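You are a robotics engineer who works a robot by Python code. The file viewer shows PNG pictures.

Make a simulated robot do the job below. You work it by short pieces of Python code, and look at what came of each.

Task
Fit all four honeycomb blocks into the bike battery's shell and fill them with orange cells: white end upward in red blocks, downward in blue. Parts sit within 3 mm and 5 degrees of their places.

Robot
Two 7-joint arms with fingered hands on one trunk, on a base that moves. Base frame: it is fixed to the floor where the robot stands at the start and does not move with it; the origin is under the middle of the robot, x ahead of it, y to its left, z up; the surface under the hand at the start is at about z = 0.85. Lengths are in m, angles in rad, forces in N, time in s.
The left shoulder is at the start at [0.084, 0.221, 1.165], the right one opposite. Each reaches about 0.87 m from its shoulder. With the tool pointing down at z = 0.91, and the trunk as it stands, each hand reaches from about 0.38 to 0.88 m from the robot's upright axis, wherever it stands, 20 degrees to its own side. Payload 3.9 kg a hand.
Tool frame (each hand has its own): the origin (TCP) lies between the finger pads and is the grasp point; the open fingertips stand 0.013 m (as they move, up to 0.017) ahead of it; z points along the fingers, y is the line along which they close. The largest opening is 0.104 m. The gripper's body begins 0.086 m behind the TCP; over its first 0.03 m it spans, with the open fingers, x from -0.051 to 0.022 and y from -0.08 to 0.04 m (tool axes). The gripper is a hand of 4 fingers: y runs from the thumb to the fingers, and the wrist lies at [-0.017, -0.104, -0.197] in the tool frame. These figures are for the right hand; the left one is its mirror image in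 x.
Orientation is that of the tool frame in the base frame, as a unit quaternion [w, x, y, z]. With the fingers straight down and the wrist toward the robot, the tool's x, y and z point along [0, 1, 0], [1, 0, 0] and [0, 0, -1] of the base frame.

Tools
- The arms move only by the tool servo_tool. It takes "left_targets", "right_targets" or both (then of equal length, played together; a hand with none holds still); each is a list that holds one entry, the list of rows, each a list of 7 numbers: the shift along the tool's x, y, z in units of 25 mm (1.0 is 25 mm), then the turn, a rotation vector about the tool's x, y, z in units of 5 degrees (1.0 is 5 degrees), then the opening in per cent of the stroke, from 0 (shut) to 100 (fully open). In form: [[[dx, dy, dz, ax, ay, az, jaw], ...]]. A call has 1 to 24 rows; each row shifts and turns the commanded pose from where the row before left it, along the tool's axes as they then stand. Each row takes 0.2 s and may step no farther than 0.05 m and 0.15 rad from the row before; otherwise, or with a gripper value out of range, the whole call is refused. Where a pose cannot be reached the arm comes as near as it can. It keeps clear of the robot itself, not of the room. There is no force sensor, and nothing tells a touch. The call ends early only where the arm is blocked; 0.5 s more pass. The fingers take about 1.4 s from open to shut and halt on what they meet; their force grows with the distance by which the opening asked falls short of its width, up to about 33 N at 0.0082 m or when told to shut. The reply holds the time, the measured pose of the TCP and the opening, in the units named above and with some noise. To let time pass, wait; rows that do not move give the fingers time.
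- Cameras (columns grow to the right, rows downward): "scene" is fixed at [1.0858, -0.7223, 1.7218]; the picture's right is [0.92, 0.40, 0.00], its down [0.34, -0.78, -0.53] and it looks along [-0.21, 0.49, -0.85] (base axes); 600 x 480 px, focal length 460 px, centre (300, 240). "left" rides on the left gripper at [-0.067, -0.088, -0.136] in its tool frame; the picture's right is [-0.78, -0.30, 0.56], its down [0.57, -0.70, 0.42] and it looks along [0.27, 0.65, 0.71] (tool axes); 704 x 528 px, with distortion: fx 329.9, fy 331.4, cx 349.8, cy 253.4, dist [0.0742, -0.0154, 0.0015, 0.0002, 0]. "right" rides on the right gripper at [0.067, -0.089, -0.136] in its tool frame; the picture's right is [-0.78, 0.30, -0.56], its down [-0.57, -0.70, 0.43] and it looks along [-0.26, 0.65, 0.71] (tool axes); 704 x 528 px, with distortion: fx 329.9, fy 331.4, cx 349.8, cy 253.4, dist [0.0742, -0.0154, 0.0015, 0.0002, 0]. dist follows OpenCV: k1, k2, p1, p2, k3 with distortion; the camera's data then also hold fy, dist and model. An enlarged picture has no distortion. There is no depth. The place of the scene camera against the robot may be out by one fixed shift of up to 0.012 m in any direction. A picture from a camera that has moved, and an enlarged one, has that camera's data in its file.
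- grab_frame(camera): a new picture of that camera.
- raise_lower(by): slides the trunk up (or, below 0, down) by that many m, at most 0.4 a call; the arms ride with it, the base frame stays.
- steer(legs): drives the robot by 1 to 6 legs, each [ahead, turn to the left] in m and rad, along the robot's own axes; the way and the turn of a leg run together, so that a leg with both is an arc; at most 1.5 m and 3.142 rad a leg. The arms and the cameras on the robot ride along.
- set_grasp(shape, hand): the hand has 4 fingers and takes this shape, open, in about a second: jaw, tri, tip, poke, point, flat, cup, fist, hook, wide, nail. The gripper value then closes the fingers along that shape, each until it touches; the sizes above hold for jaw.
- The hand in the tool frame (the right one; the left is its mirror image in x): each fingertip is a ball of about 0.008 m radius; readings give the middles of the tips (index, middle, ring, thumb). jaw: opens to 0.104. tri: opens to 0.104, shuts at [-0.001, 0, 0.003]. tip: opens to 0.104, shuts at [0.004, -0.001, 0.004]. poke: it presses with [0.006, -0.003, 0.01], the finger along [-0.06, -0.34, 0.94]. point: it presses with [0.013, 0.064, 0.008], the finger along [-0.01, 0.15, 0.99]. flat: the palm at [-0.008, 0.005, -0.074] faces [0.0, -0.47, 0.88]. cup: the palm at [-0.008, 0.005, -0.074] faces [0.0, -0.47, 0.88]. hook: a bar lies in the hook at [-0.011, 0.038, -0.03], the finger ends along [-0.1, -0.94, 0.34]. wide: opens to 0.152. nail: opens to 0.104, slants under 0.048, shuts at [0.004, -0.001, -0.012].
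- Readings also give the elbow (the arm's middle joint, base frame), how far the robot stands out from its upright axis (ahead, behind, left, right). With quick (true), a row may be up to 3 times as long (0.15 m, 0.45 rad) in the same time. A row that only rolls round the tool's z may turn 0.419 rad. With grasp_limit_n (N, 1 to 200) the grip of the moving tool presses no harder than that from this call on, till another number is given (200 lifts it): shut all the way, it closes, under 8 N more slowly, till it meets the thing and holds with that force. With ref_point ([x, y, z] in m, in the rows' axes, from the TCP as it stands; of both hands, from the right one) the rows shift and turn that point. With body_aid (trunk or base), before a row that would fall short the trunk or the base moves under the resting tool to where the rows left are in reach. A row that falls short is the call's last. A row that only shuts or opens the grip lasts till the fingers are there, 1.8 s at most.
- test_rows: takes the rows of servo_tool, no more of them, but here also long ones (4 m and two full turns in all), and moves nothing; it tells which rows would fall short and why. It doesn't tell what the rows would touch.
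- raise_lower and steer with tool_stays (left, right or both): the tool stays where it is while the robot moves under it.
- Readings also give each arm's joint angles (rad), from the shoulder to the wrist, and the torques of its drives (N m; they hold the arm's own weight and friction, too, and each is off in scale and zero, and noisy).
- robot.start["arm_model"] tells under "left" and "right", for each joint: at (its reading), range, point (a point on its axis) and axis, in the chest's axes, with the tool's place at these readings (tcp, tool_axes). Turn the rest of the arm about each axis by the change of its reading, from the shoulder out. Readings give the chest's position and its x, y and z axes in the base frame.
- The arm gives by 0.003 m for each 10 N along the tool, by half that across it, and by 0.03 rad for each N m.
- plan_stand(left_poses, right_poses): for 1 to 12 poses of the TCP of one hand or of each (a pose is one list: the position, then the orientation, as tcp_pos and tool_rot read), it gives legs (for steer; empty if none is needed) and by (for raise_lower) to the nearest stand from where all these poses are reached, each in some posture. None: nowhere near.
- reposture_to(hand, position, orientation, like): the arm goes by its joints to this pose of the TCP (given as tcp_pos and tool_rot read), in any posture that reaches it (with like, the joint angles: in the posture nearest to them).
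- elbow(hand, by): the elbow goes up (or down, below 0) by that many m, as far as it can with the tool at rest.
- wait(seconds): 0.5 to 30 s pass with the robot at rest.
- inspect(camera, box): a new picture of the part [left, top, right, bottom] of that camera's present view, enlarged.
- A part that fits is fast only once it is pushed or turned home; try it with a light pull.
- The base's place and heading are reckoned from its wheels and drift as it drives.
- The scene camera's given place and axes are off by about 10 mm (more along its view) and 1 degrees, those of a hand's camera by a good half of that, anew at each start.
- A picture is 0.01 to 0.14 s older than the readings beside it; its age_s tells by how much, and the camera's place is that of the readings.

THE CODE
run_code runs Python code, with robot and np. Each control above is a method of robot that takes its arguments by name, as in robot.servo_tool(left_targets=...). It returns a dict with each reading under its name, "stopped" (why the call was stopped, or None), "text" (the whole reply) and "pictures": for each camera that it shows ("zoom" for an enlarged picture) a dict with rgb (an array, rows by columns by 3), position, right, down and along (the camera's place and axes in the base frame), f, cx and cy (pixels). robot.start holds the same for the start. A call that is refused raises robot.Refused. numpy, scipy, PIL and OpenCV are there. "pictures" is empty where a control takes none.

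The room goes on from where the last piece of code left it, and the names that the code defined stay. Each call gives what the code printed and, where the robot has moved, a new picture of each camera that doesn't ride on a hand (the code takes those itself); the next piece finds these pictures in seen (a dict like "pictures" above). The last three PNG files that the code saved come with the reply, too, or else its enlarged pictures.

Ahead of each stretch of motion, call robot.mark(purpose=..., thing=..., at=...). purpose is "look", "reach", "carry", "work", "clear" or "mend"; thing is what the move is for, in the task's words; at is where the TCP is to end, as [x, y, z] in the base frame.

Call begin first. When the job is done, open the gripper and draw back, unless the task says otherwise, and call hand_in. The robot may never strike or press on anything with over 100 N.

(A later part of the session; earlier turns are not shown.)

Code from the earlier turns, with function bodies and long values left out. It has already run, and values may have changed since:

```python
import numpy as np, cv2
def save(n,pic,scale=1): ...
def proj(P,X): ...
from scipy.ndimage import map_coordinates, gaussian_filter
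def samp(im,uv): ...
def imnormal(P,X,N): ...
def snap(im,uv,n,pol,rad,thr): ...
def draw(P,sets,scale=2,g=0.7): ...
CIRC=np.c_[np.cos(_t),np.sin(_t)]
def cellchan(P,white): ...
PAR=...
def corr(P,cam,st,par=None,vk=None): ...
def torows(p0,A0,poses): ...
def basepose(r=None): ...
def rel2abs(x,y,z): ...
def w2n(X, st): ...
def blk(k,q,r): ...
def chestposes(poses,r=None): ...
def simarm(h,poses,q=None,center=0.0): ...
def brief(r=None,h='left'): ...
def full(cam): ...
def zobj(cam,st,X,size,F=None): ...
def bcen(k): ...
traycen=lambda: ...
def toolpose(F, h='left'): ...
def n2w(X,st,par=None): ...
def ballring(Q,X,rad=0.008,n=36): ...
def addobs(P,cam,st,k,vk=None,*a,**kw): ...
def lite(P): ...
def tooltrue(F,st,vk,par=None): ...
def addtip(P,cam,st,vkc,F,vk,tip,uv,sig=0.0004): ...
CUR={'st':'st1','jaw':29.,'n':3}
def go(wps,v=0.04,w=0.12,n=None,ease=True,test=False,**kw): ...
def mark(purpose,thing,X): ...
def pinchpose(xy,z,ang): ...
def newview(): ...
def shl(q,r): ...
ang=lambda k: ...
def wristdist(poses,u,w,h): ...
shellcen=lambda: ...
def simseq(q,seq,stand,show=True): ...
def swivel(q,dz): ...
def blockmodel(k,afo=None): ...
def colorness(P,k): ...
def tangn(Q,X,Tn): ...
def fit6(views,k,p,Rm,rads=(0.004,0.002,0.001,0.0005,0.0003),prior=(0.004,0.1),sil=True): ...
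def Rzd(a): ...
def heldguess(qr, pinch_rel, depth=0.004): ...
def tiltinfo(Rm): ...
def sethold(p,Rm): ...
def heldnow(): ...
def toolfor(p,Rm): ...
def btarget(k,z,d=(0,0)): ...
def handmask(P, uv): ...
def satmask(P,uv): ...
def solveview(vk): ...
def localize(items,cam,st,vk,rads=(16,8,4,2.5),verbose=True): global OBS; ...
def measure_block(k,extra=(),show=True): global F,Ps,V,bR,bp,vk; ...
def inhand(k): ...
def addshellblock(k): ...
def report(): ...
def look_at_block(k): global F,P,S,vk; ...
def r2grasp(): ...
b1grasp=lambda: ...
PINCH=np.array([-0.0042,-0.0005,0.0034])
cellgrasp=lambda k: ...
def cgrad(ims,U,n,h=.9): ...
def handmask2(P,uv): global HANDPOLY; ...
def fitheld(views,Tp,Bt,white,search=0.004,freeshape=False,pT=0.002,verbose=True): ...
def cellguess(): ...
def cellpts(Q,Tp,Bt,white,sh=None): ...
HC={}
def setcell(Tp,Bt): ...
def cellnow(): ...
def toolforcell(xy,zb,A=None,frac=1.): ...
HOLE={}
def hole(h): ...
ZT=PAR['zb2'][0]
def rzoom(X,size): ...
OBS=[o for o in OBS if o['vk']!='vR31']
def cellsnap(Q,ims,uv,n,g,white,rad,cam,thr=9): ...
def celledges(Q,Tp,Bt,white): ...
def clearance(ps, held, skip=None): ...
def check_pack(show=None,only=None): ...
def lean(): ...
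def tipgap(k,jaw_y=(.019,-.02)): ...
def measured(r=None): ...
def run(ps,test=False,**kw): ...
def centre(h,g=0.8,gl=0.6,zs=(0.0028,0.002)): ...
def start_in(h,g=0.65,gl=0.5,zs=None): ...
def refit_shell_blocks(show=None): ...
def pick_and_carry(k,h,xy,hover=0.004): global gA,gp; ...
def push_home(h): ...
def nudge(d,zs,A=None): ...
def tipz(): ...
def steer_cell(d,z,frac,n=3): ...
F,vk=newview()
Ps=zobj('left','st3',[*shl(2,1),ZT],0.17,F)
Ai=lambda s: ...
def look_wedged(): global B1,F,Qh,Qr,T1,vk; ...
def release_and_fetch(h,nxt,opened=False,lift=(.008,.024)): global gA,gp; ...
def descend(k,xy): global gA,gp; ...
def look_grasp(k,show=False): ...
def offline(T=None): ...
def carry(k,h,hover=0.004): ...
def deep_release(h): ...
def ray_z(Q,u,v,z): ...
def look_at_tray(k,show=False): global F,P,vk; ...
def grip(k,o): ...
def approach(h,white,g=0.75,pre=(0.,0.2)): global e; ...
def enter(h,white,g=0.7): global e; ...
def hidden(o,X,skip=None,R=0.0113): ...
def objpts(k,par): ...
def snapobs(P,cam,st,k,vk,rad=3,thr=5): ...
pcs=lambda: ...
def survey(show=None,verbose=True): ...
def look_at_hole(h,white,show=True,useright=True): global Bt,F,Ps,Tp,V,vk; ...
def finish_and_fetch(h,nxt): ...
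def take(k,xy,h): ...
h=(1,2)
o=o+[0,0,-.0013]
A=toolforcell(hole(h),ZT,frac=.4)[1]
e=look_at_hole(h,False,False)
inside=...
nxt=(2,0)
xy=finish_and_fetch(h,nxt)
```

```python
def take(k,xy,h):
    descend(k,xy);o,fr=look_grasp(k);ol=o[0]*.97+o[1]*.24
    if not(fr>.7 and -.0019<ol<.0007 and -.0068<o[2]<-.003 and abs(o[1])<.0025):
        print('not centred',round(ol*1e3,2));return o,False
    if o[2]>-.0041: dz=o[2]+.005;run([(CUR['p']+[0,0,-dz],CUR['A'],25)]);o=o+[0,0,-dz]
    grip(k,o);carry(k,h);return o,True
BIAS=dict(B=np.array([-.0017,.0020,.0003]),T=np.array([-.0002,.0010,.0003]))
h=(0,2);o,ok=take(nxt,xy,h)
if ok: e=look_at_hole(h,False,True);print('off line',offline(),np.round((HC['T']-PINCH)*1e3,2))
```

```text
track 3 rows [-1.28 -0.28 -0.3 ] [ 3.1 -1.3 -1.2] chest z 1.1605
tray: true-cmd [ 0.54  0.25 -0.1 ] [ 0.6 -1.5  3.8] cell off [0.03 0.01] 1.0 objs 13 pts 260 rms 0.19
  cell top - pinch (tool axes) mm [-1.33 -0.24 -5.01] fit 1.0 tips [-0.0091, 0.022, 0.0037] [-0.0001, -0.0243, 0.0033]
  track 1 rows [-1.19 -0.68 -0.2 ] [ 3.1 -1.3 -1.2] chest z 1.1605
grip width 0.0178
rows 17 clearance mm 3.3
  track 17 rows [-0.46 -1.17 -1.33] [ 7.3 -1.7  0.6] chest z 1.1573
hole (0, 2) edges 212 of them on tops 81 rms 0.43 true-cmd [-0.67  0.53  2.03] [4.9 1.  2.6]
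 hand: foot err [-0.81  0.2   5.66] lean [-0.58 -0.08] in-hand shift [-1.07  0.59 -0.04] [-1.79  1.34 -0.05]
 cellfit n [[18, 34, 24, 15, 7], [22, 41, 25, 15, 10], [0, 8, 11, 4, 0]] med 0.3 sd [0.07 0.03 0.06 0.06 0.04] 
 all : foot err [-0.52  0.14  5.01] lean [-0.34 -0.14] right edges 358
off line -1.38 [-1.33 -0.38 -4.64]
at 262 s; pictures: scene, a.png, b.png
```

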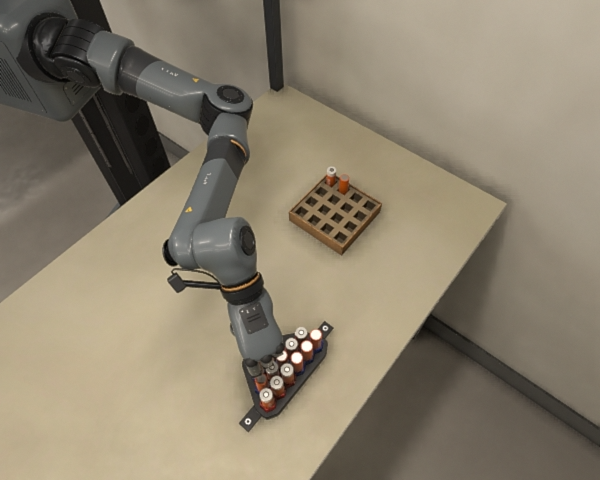

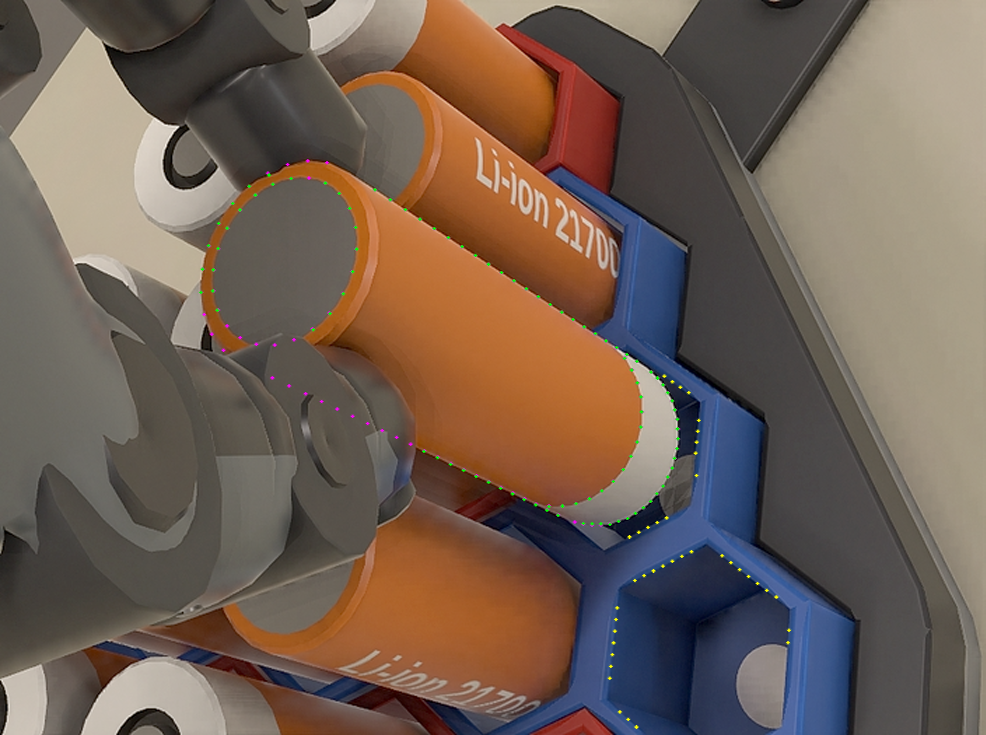

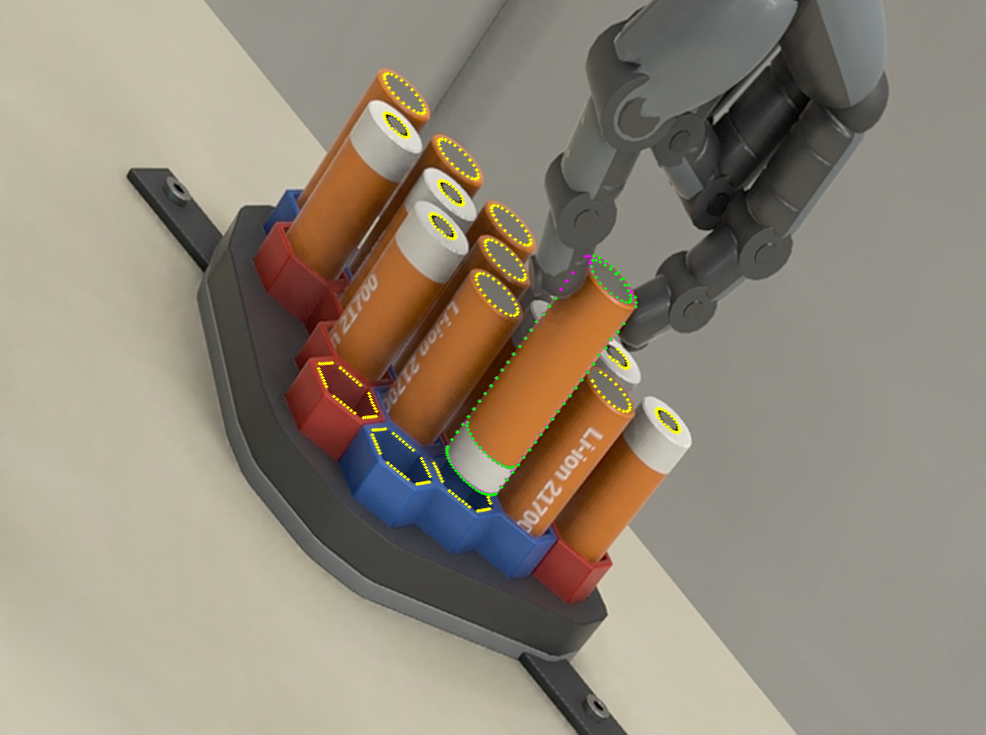

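```python
nudge((0.5,0.1),(2.6,1.0));e=look_at_hole(h,False,False);print('off line',offline());inside=False
if np.linalg.norm(e[:2])<.0013 and e[2]<.002: inside=enter(h,False,.65)
print('inside',inside)
```

```text
track 2 rows [-2.23  0.2  -1.52] [ 7.3 -1.7  0.6] chest z 1.1573
hole (0, 2) edges 207 of them on tops 84 rms 0.45 true-cmd [-0.58  0.37 -0.63] [-2.  -1.2 -1. ]
 hand: foot err [-0.76  0.57  0.89] lean [-0.94  0.35] in-hand shift [-0.89  0.55  0.51] [-0.24  0.1   0.52]
 all : foot err [-0.49  0.5   0.28] lean [-0.71  0.29] right edges 328
off line -1.42
  track 3 rows [-1.21 -2.67 -1.35] [ 7.3 -1.7  0.6] chest z 1.1573
hole (0, 2) edges 205 of them on tops 81 rms 0.44 true-cmd [ 1.04 -0.53  0.29] [-0.2 -0.8 -0.4]
 hand: foot err [ 0.09  0.56 -2.47] lean [-0.45 -0.45] in-hand shift [-0.45  0.02 -0.16] [-0.83  0.93 -0.16]
 all : foot err [ 0.28  0.52 -2.93] lean [-0.28 -0.49] right edges 304
off line -1.52
inside True
at 264 s; pictures: scene, a.png, b.png
```

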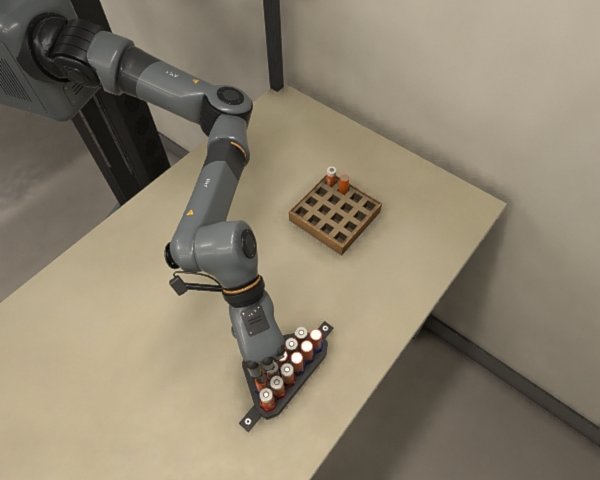

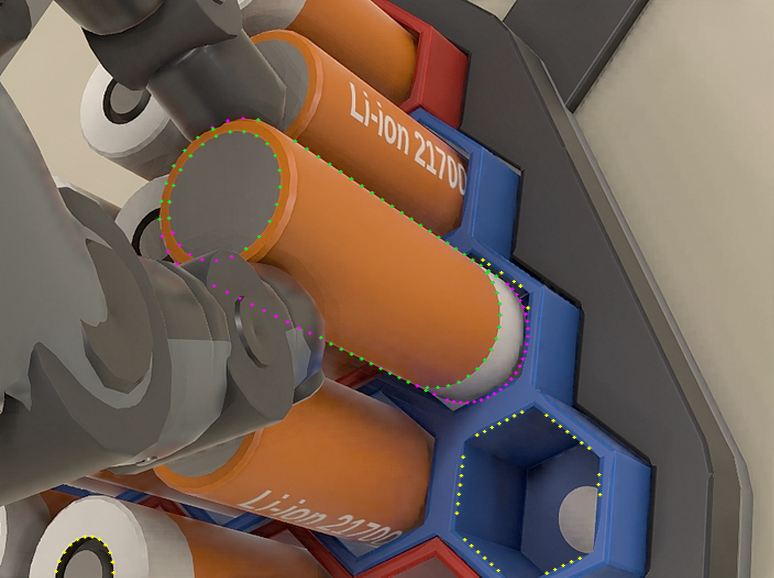

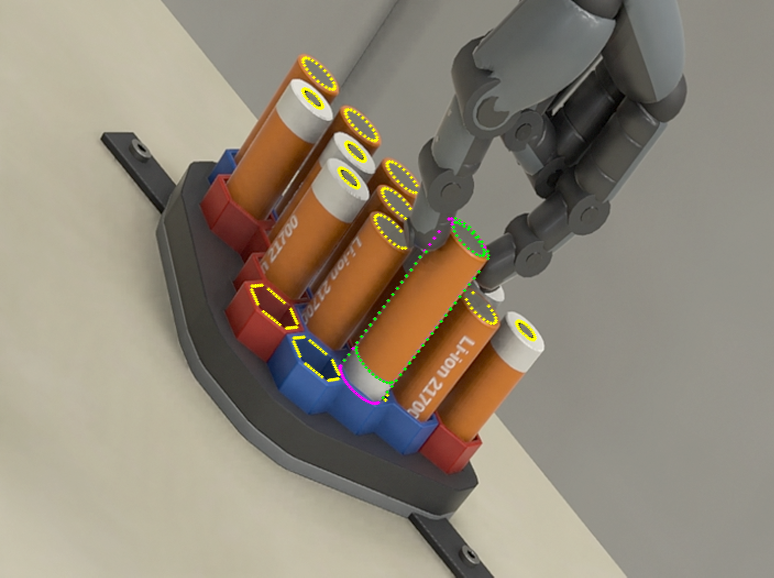

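```python
nxt=(0,0);xy=finish_and_fetch(h,nxt)
```

```text
track 2 rows [-0.71 -0.76 -3.24] [ 7.3 -1.7  0.6] chest z 1.1573
  track 1 rows [-1.11 -0.95 -1.54] [ 7.3 -1.7  0.6] chest z 1.1573
released at depth 10.6; seated top seen by right cam: off [-0.  -0.2] 1.0
seated True
  track 14 rows [ 1.12  0.26 -0.22] [-0.6 -2.5 -0.5] chest z 1.159
 cell (0, 2) white down top - seat [ 0.3 -0.2 -0.1] fits 1.0 1.0
 r1 [-0.01  0.   -0.03] n=[26, 42]; b2 [0. 0. 0.] n=[]; b1 [ 0.3  -0.53  0.26] n=[26, 42]; r2 [0. 0. 0.] n=[];
tray: true-cmd [ 2.22 -0.14 -2.44] [-4.9  0.2  0.3] cell off [0.06 0.04] 1.0 objs 8 pts 143 rms 0.09
at 269 s; pictures: scene, b.png, c.png, a.png
```

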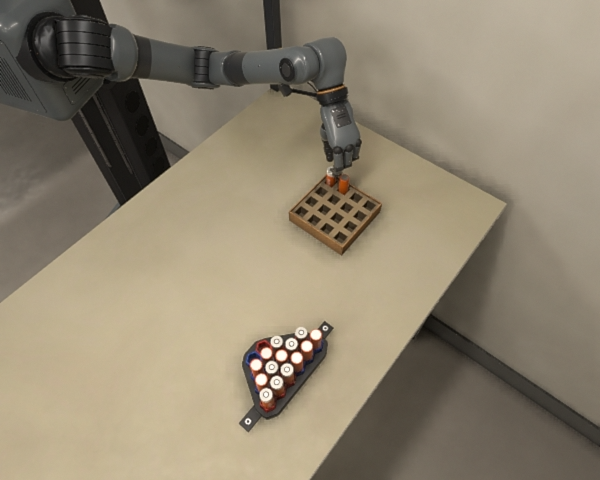

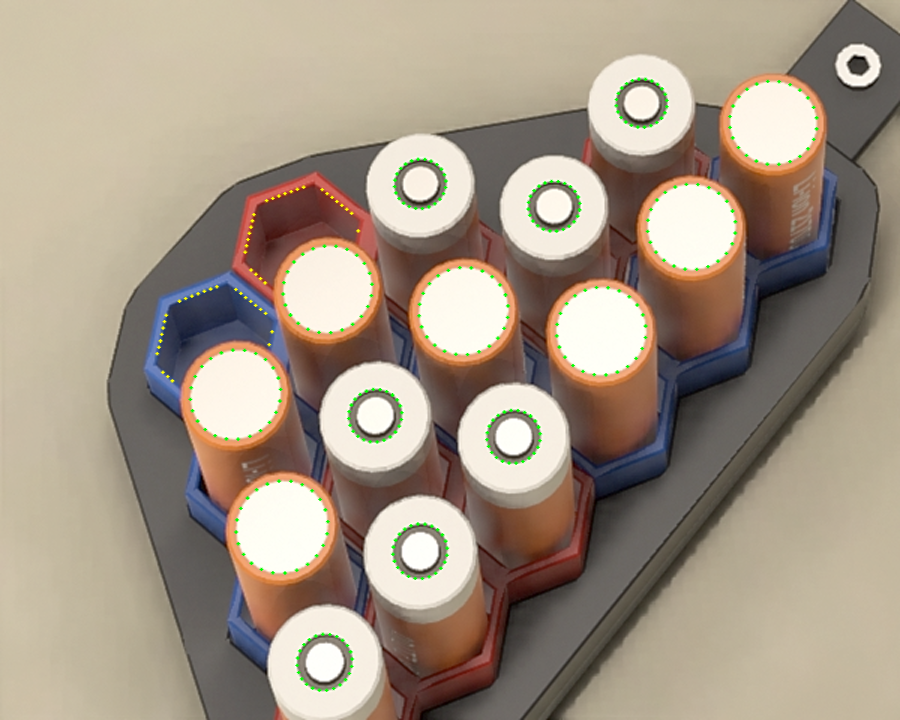

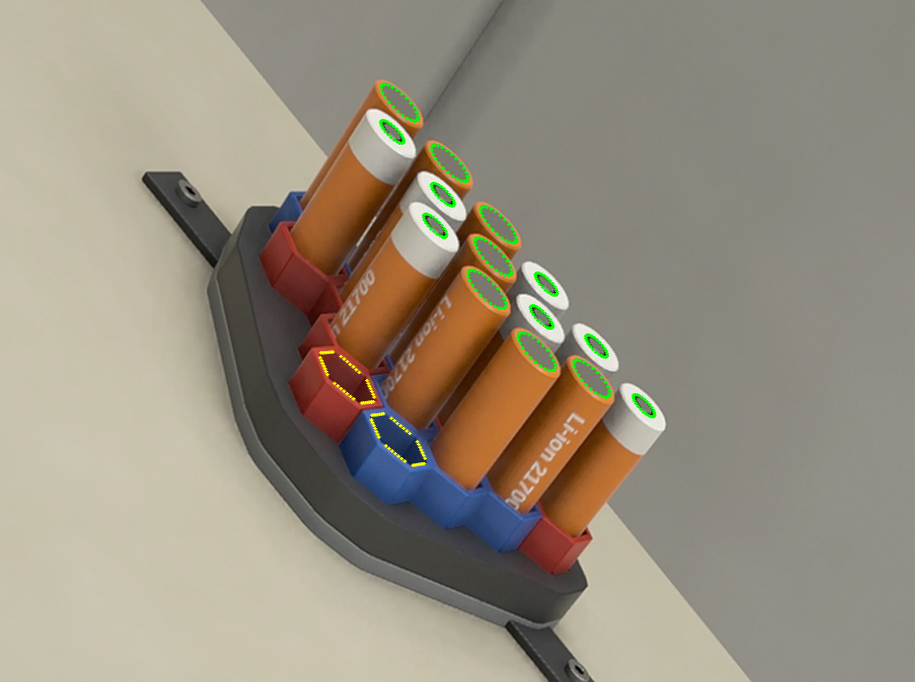

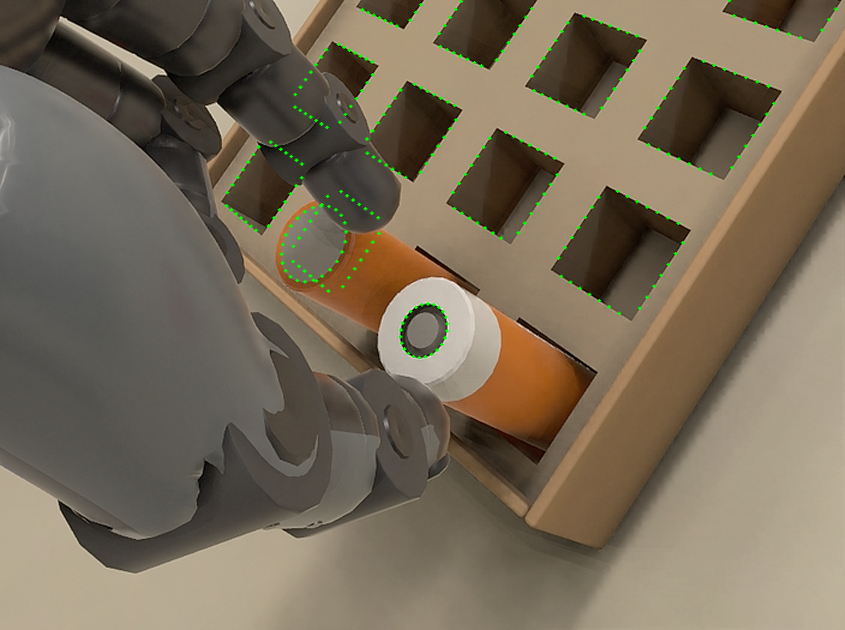

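```python
XO=0.0012;BIAS=dict(B=np.array([-.0020,.0020,.0005]),T=np.array([-.0005,.0012,.0005]))
h=(1,3);o,ok=take(nxt,xy,h)
if ok: e=look_at_hole(h,True,True);print('off line',offline(),np.round((HC['T']-PINCH)*1e3,2))
```

```text
track 3 rows [-0.03 -0.78  0.34] [-0.1  0.1 -0.2] chest z 1.159
tray: true-cmd [ 0.52 -0.86 -0.68] [-2.8  1.2  0.7] cell off [0.03 0.04] 1.0 objs 8 pts 133 rms 0.10
  cell top - pinch (tool axes) mm [-0.93 -0.98 -5.57] fit 1.0 tips [-0.0087, 0.0221, 0.0043] [-0.0002, -0.0231, 0.0028]
  track 1 rows [-0.23 -0.87  0.14] [-1.9 -0.7 -0.2] chest z 1.159
grip width 0.0173
rows 16 clearance mm 3.5
  track 16 rows [-0.47 -1.39 -2.29] [4.1 3.2 3.5] chest z 1.1589
hole (1, 3) edges 131 of them on tops 56 rms 0.38 true-cmd [-2.95  0.27 -0.74] [5.3 2.5 0.7]
 hand: foot err [-2.32 -0.95  3.2 ] lean [-0.25  0.2 ] in-hand shift [-0.19  0.24  0.47] [-1.21  0.42  0.46]
 cellfit n [[24, 24, 25, 10, 8], [24, 34, 25, 13, 7], [5, 31, 6, 4, 2]] med 0.48 sd [0.06 0.03 0.05 0.06 0.04] 
 all : foot err [-1.98 -0.99  2.45] lean [0.07 0.13] right edges 282
off line -0.52 [-0.7   0.63 -5.58]
at 275 s; pictures: scene, a.png, b.png
```

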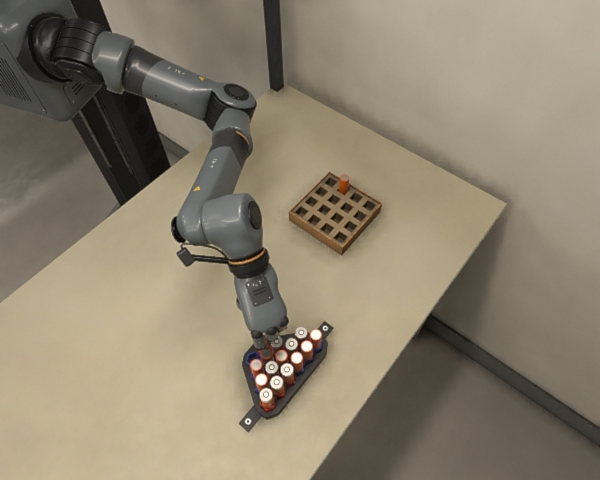

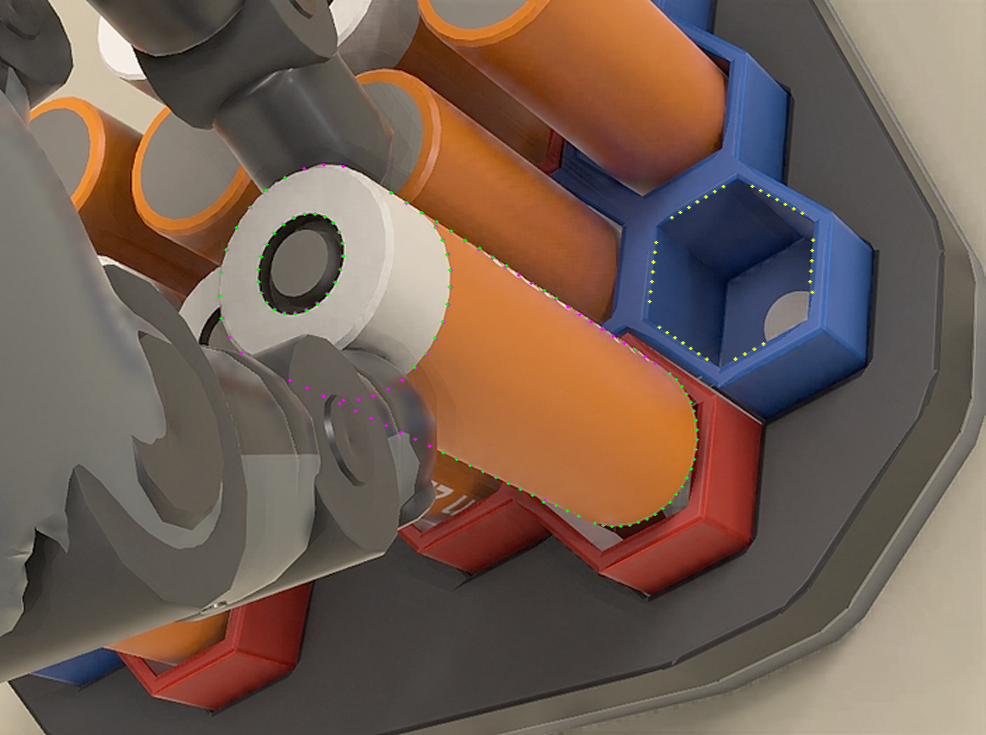

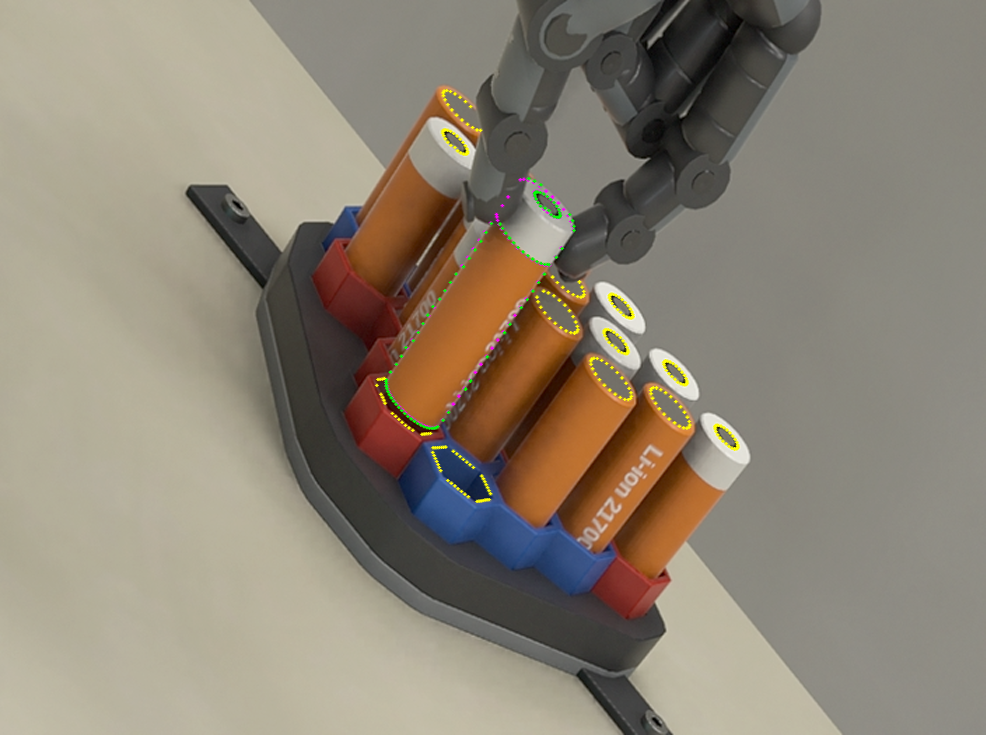

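```python
nudge((1.7,0.8),(1.8,0.9));e=look_at_hole(h,True,False);print('off line',offline());inside=False
if np.linalg.norm(e[:2])<.0013 and e[2]<.0022: inside=enter(h,True,.65)
print('inside',inside)
```

```text
track 2 rows [-0.17 -2.01 -2.14] [2.2 2.4 3.4] chest z 1.1589
hole (1, 3) edges 159 of them on tops 60 rms 0.38 true-cmd [-0.56 -0.24  0.35] [-3.2 -0.3 -0.5]
 hand: foot err [-1.02 -0.48  2.05] lean [-0.41  0.29] in-hand shift [-0.77  0.14  0.78] [-0.2   0.16  0.78]
 all : foot err [-0.62 -0.53  1.16] lean [-0.02  0.2 ] right edges 278
off line -0.43
  track 3 rows [ 0.36 -0.36 -2.18] [2.2 2.4 3.4] chest z 1.1589
hole (1, 3) edges 153 of them on tops 59 rms 0.39 true-cmd [-0.04  0.91 -0.29] [ 1.  -1.2  2.6]
 hand: foot err [-0.48  0.65 -1.99] lean [-0.57  0.39] in-hand shift [-0.9   0.16  0.9 ] [-0.31 -0.14  0.9 ]
 all : foot err [ 0.25  0.61 -2.47] lean [-0.81  0.35] right edges 242
off line -0.78
inside True
at 277 s; pictures: scene, a.png, b.png
```

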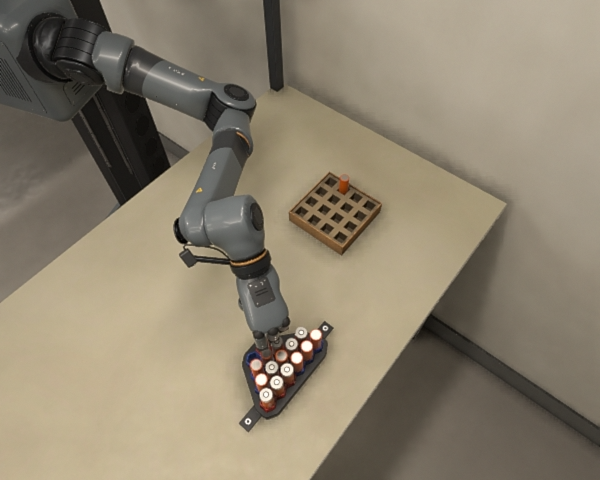

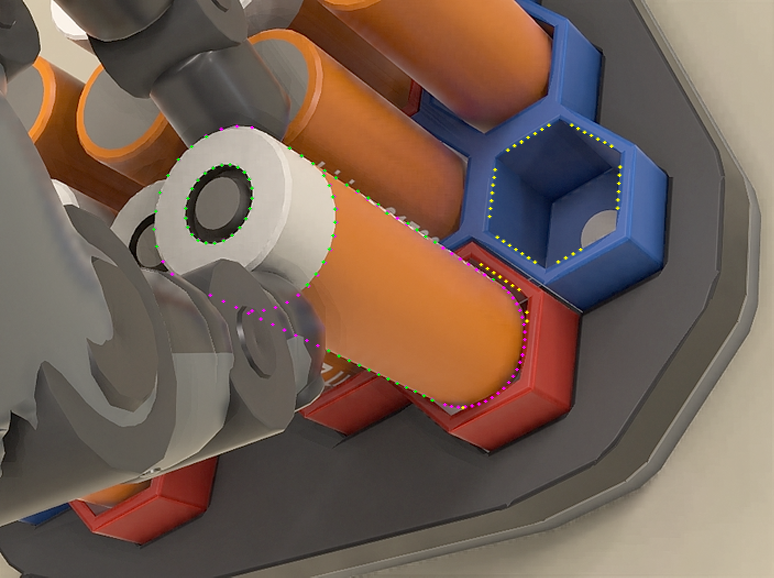

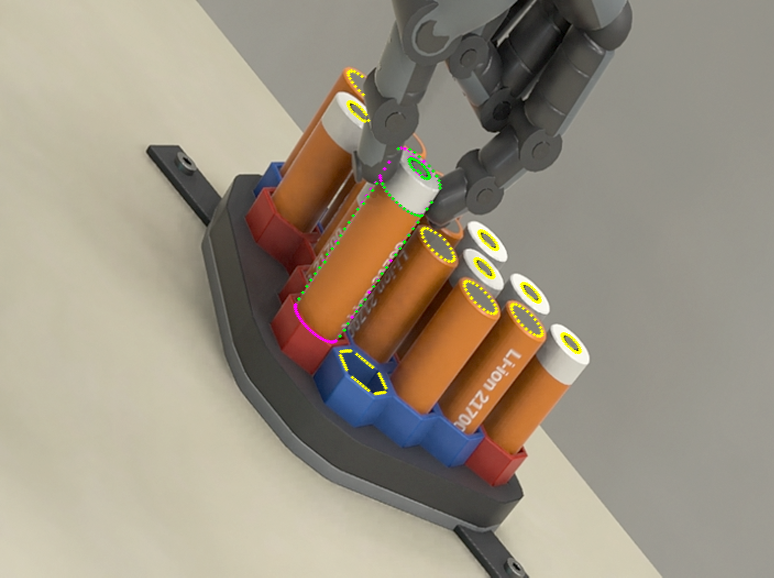

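```python
nxt=(1,0);xy=finish_and_fetch(h,nxt)
```

```text
track 2 rows [-1.83 -1.38 -2.16] [2.3 2.4 1.6] chest z 1.1589
  track 1 rows [-0.44 -1.7  -1.86] [2.2 2.4 3.4] chest z 1.1589
released at depth 8.4; seated top seen by right cam: off [-0.1 -0.7] 0.96
seated True
  track 13 rows [ 0.61 -1.03 -1.74] [-0.6  4.2 -3.8] chest z 1.1604
 cell (1, 3) white up top - seat [ 0.3 -0.4 -0.1] fits 1.0 1.0
 r1 [0. 0. 0.] n=[]; b2 [0. 0. 0.] n=[]; b1 [-0.04 -0.04  0.32] n=[24, 42]; r2 [0. 0. 0.] n=[];
tray: true-cmd [ 3.5  -1.05 -1.69] [-0.1  1.1 -3.7] cell off [0.04 0.03] 0.88 objs 11 pts 211 rms 0.09
at 283 s; pictures: scene, b.png, c.png, a.png
```

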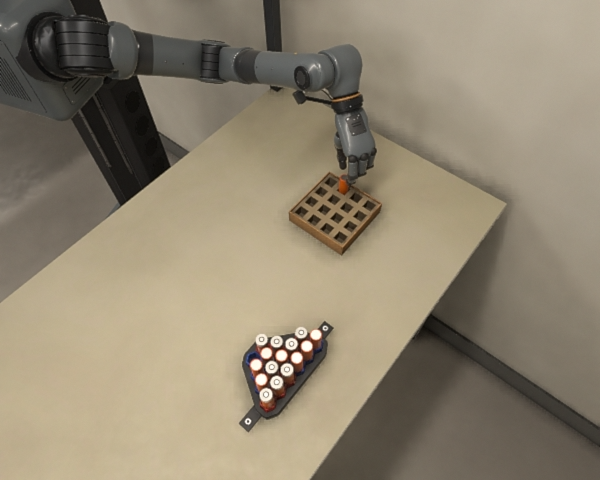

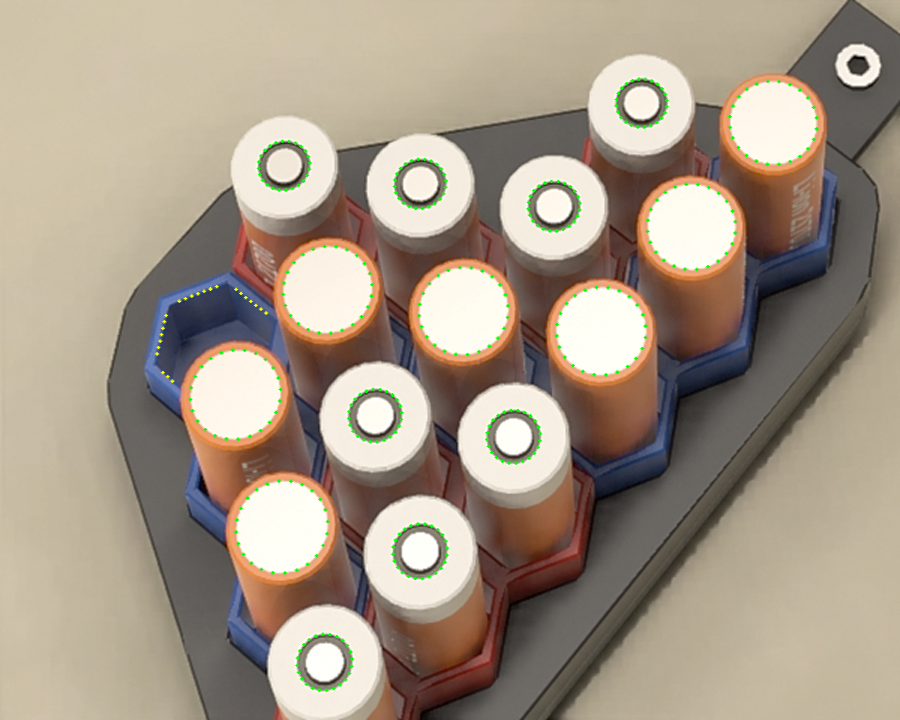

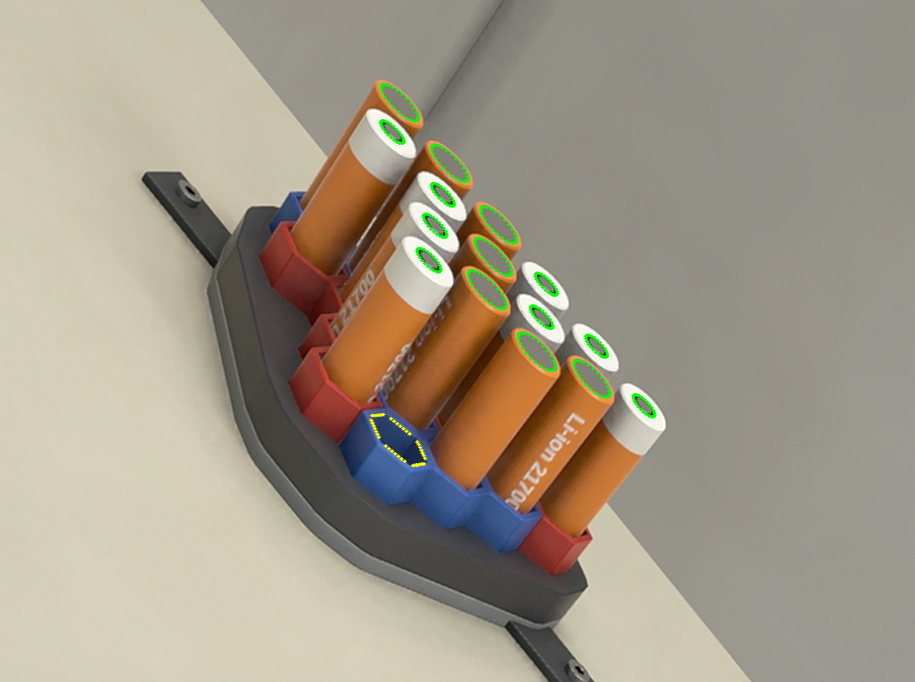

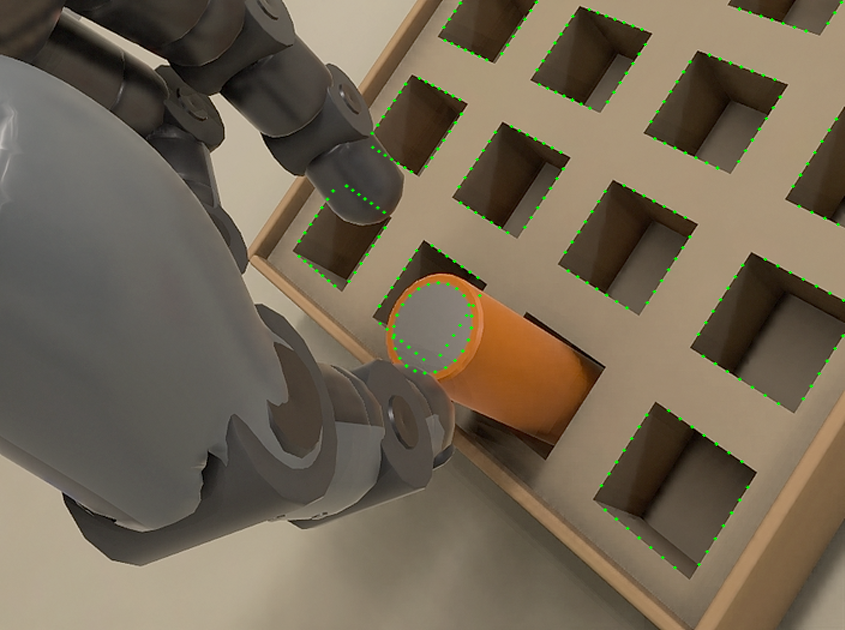

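```python
XO=0.0008;BIAS=dict(B=np.array([-.0030,.0017,.0000]),T=np.array([-.0016,.0010,.0000]))
h=(0,3);o,ok=take(nxt,xy,h)
if ok:
    e=look_at_hole(h,False,True);print('off line',offline(),np.round((HC['T']-PINCH)*1e3,2),np.round(PAR[vk]*1e3,2),[(o_['k'],int(o_['ok'].sum())) for o_ in OBS if o_['vk']==vk])
    Q=corr(Ps,'left','st3',None,vk);save('c',draw(Q,[(proj(Q,objpts(k,PAR)),(255,0,255)) for k in pcs()+['b1S']]+[(o_['E'][o_['ok']],(0,255,0)) for o_ in OBS if o_['vk']==vk and o_['P']['cx']==Q['cx']],1.5))
```

```text
track 3 rows [ 0.35 -3.15 -1.41] [ 2.   4.2 -3. ] chest z 1.1604
tray: true-cmd [ 0.14 -1.02  0.31] [ 0.2  1.2 -3. ] cell off [0.06 0.01] 1.0 objs 10 pts 191 rms 0.06
  cell top - pinch (tool axes) mm [-0.14 -0.76 -4.59] fit 1.0 tips [-0.0093, 0.0221, 0.0035] [-0.0004, -0.024, 0.0032]
  track 1 rows [ 0.35 -3.45 -1.31] [ 1.2  6.1 -4.9] chest z 1.1604
grip width 0.0177
rows 17 clearance mm 2.7
  track 17 rows [-1.96 -1.99 -1.39] [ 5.4  4.  -0.4] chest z 1.159
hole (0, 3) edges 40 of them on tops 10 rms 0.28 true-cmd [-1.32  1.62  1.89] [3.3 2.4 2.2]
 hand: foot err [0.21 1.39 5.97] lean [ 0.84 -0.13] in-hand shift [0.96 0.62 0.1 ] [-1.31  1.25  0.09]
 cellfit n [[17, 32, 24, 15, 6], [18, 40, 25, 15, 10], [2, 8, 6, 5, 0]] med 0.3 sd [0.06 0.03 0.05 0.06 0.04] 
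 all : foot err [0.55 1.32 5.25] lean [ 1.11 -0.2 ] right edges 277
off line 1.36 [ 1.11  1.18 -4.23] [-0.37  0.19 -0.17 -0.22  0.5   0.51] [('b1S', 15), ('pc01', 10), ('b1S', 15)]
at 289 s; pictures: scene, a.png, b.png, c.png
```

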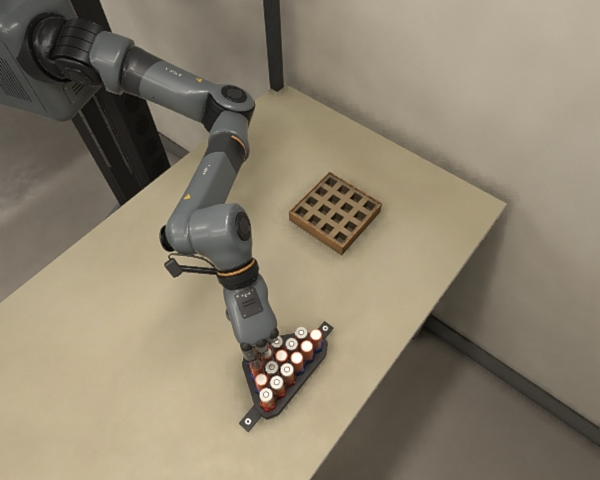

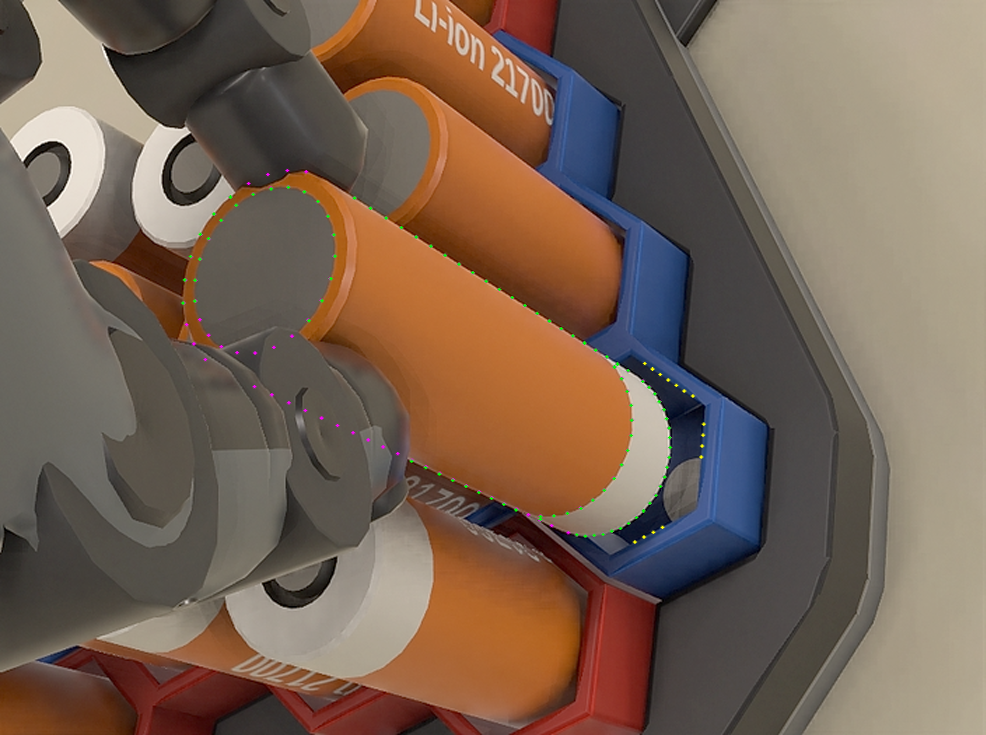

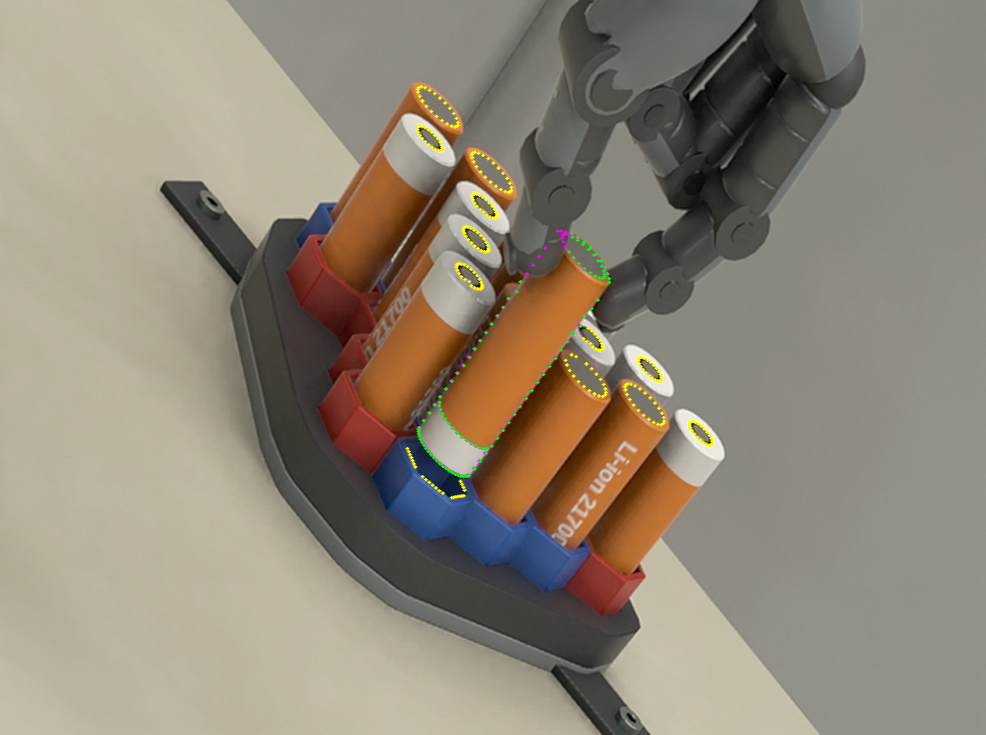

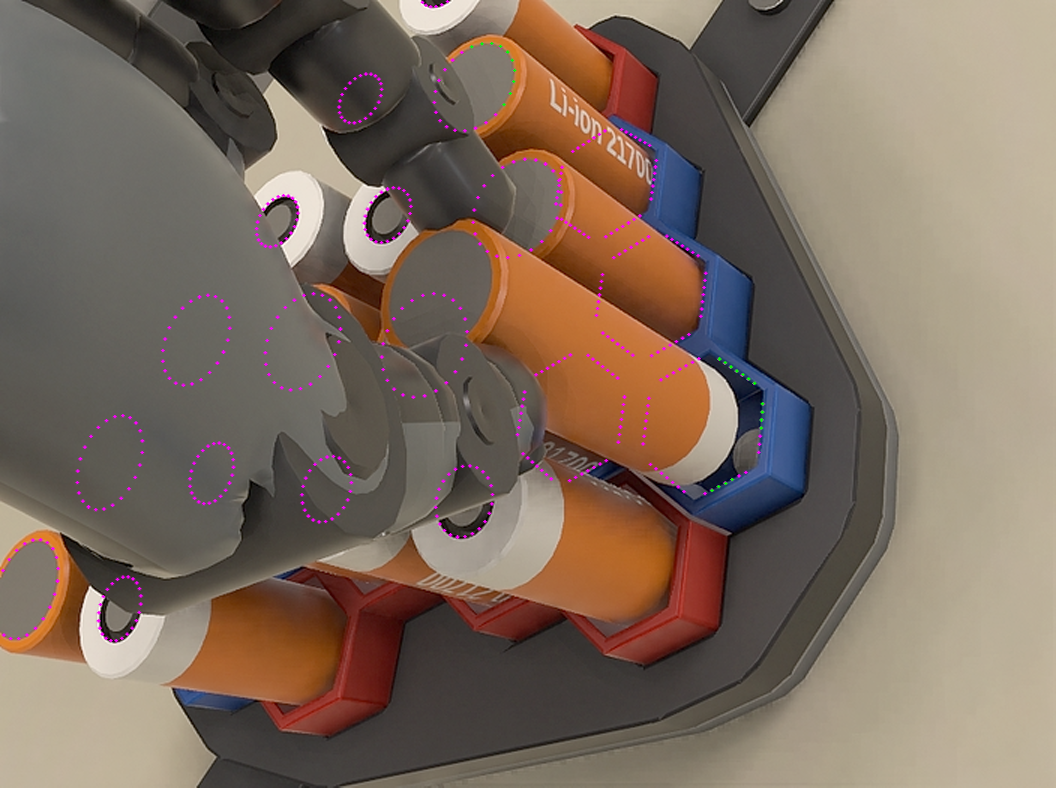

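```python
if '_snapobs2' not in globals(): _snapobs2=snapobs
def snapobs(P,cam,st,k,vk,rad=3,thr=5):
    if cam=='left' and isinstance(k,str) and k.startswith('pc'):
        hh=(int(k[2]),int(k[3]));w=HOLE[hh][0][0]=='r';Q=corr(P,cam,st,None,vk);X=objpts(k,PAR);uv,n,sc=imnormal(Q,X,CIRC)
        off,ok=snap(gaussian_filter(cellchan(P,w),max(.7,rad/10)),uv,n,np.ones(len(X)),min(rad,6),12);E=uv+n*off[:,None]
        a=P['rgb'].astype(float)+4;out=np.nan_to_num(np.stack([samp(a[...,c],E+n*2.5) for c in range(3)],-1));ins=np.nan_to_num(np.stack([samp(a[...,c],E-n*2.2) for c in range(3)],-1))
        if w: ok&=(out.min(1)>95)&(ins.max(1)<.55*out.max(1))
        else: ok&=(out[:,0]>1.5*out[:,2])&(ins[:,0]<1.45*ins[:,2])
        ok&=hh in ((0,0),(1,0),(1,1),(0,1),(0,2),(5,0),(4,1),(1,3))
        T,B=cellnow();o=np.array(Q['position']);d=o-X;d/=np.linalg.norm(d,axis=1)[:,None];S=B+(T-B)*np.linspace(0,1,15)[:,None]
        v=S[:,None]-X[None];al=(v*d).sum(-1);ok&=~((np.linalg.norm(v-al[...,None]*d,axis=-1)<.0115)&(al>0)).any(0)
        return dict(P=lite(P),cam=cam,st=st,k=k,vk=vk,E=E,n=n,ok=ok)
    return _snapobs2(P,cam,st,k,vk,rad,thr)
e=look_at_hole(h,False,False);print('off line',offline(),np.round((HC['T']-PINCH)*1e3,2),np.round(PAR[vk]*1e3,2),[(o_['k'],int(o_['ok'].sum())) for o_ in OBS if o_['vk']==vk])
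def showPs():
    Q=corr(Ps,'left','st3',None,vk);save('c',draw(Q,[(o_['E'][o_['ok']],(0,255,0)) for o_ in OBS if o_['vk']==vk and o_['P']['cx']==Q['cx']],1.4))
showPs()
```

```text
hole (0, 3) edges 113 of them on tops 81 rms 0.42 true-cmd [ 0.2  -0.05 -0.02] [ 1.2  1.1 -1.3]
 hand: foot err [0.33 1.41 5.99] lean [ 0.89 -0.2 ] in-hand shift [-0.68  0.14  0.76] [-0.34  0.05  0.76]
 all : foot err [0.7  1.35 5.19] lean [ 1.17 -0.28] right edges 281
off line 1.38 [ 1.12  1.21 -4.19] [-0.01  0.14 -0.05  0.95  1.59 -0.8 ] [('b1S', 15), ('pc50', 18), ('pc41', 14), ('pc01', 15), ('pc02', 12), ('pc13', 10), ('b1S', 17), ('pc02', 12)]
at 289 s; pictures: a.png, b.png, c.png
```

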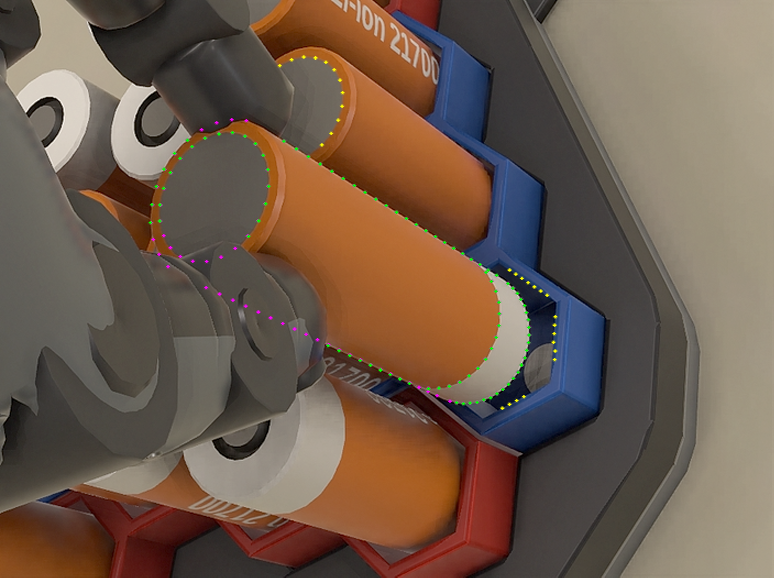

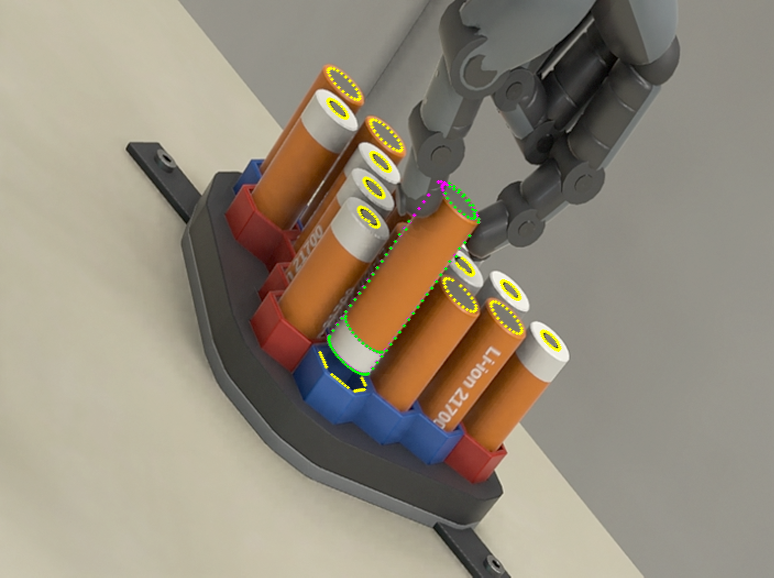

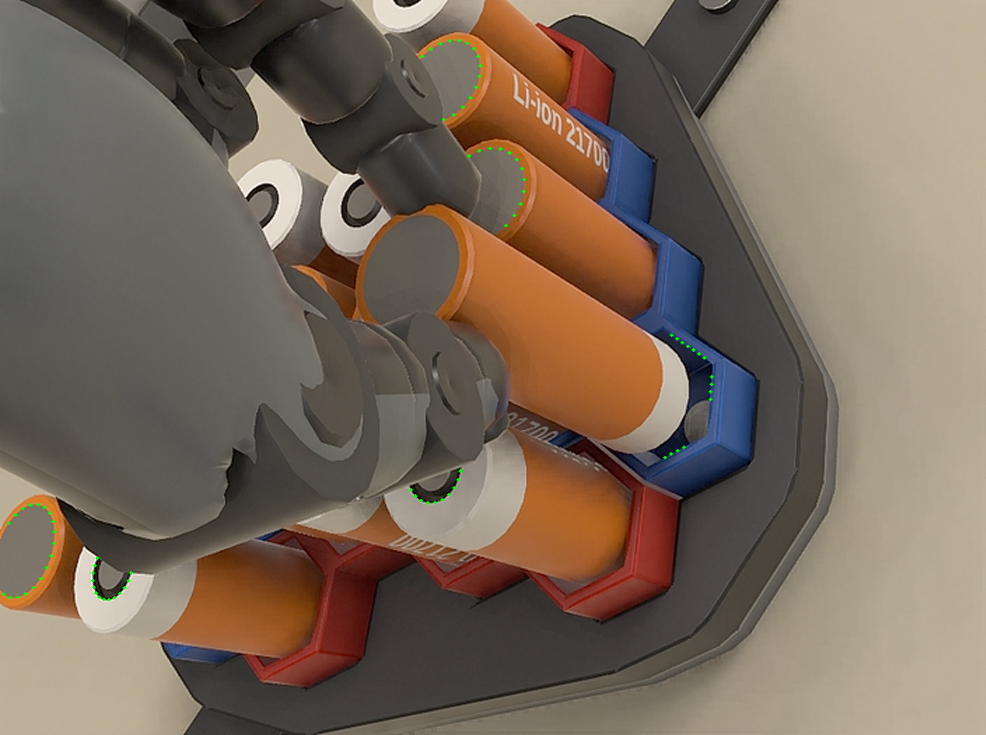

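```python
nudge((-0.4,-1.1),(2.6,1.0));e=look_at_hole(h,False,False);print('off line',offline());inside=False
if np.linalg.norm(e[:2])<.0013 and e[2]<.0022: inside=enter(h,False,.65)
print('inside',inside)
```

```text
track 2 rows [ 0.19 -1.59 -1.2 ] [ 3.6  3.2 -0.4] chest z 1.1589
hole (0, 3) edges 123 of them on tops 101 rms 0.38 true-cmd [ 1.04 -0.17  0.17] [-3.2 -1.1 -1.3]
 hand: foot err [ 1.01 -0.44  1.73] lean [0.55 0.27] in-hand shift [-1.1   0.14  0.57] [-0.41 -0.3   0.56]
 all : foot err [ 1.49 -0.53  0.67] lean [0.92 0.16] right edges 251
off line 1.19
inside False
at 290 s; pictures: scene, a.png, b.png
```

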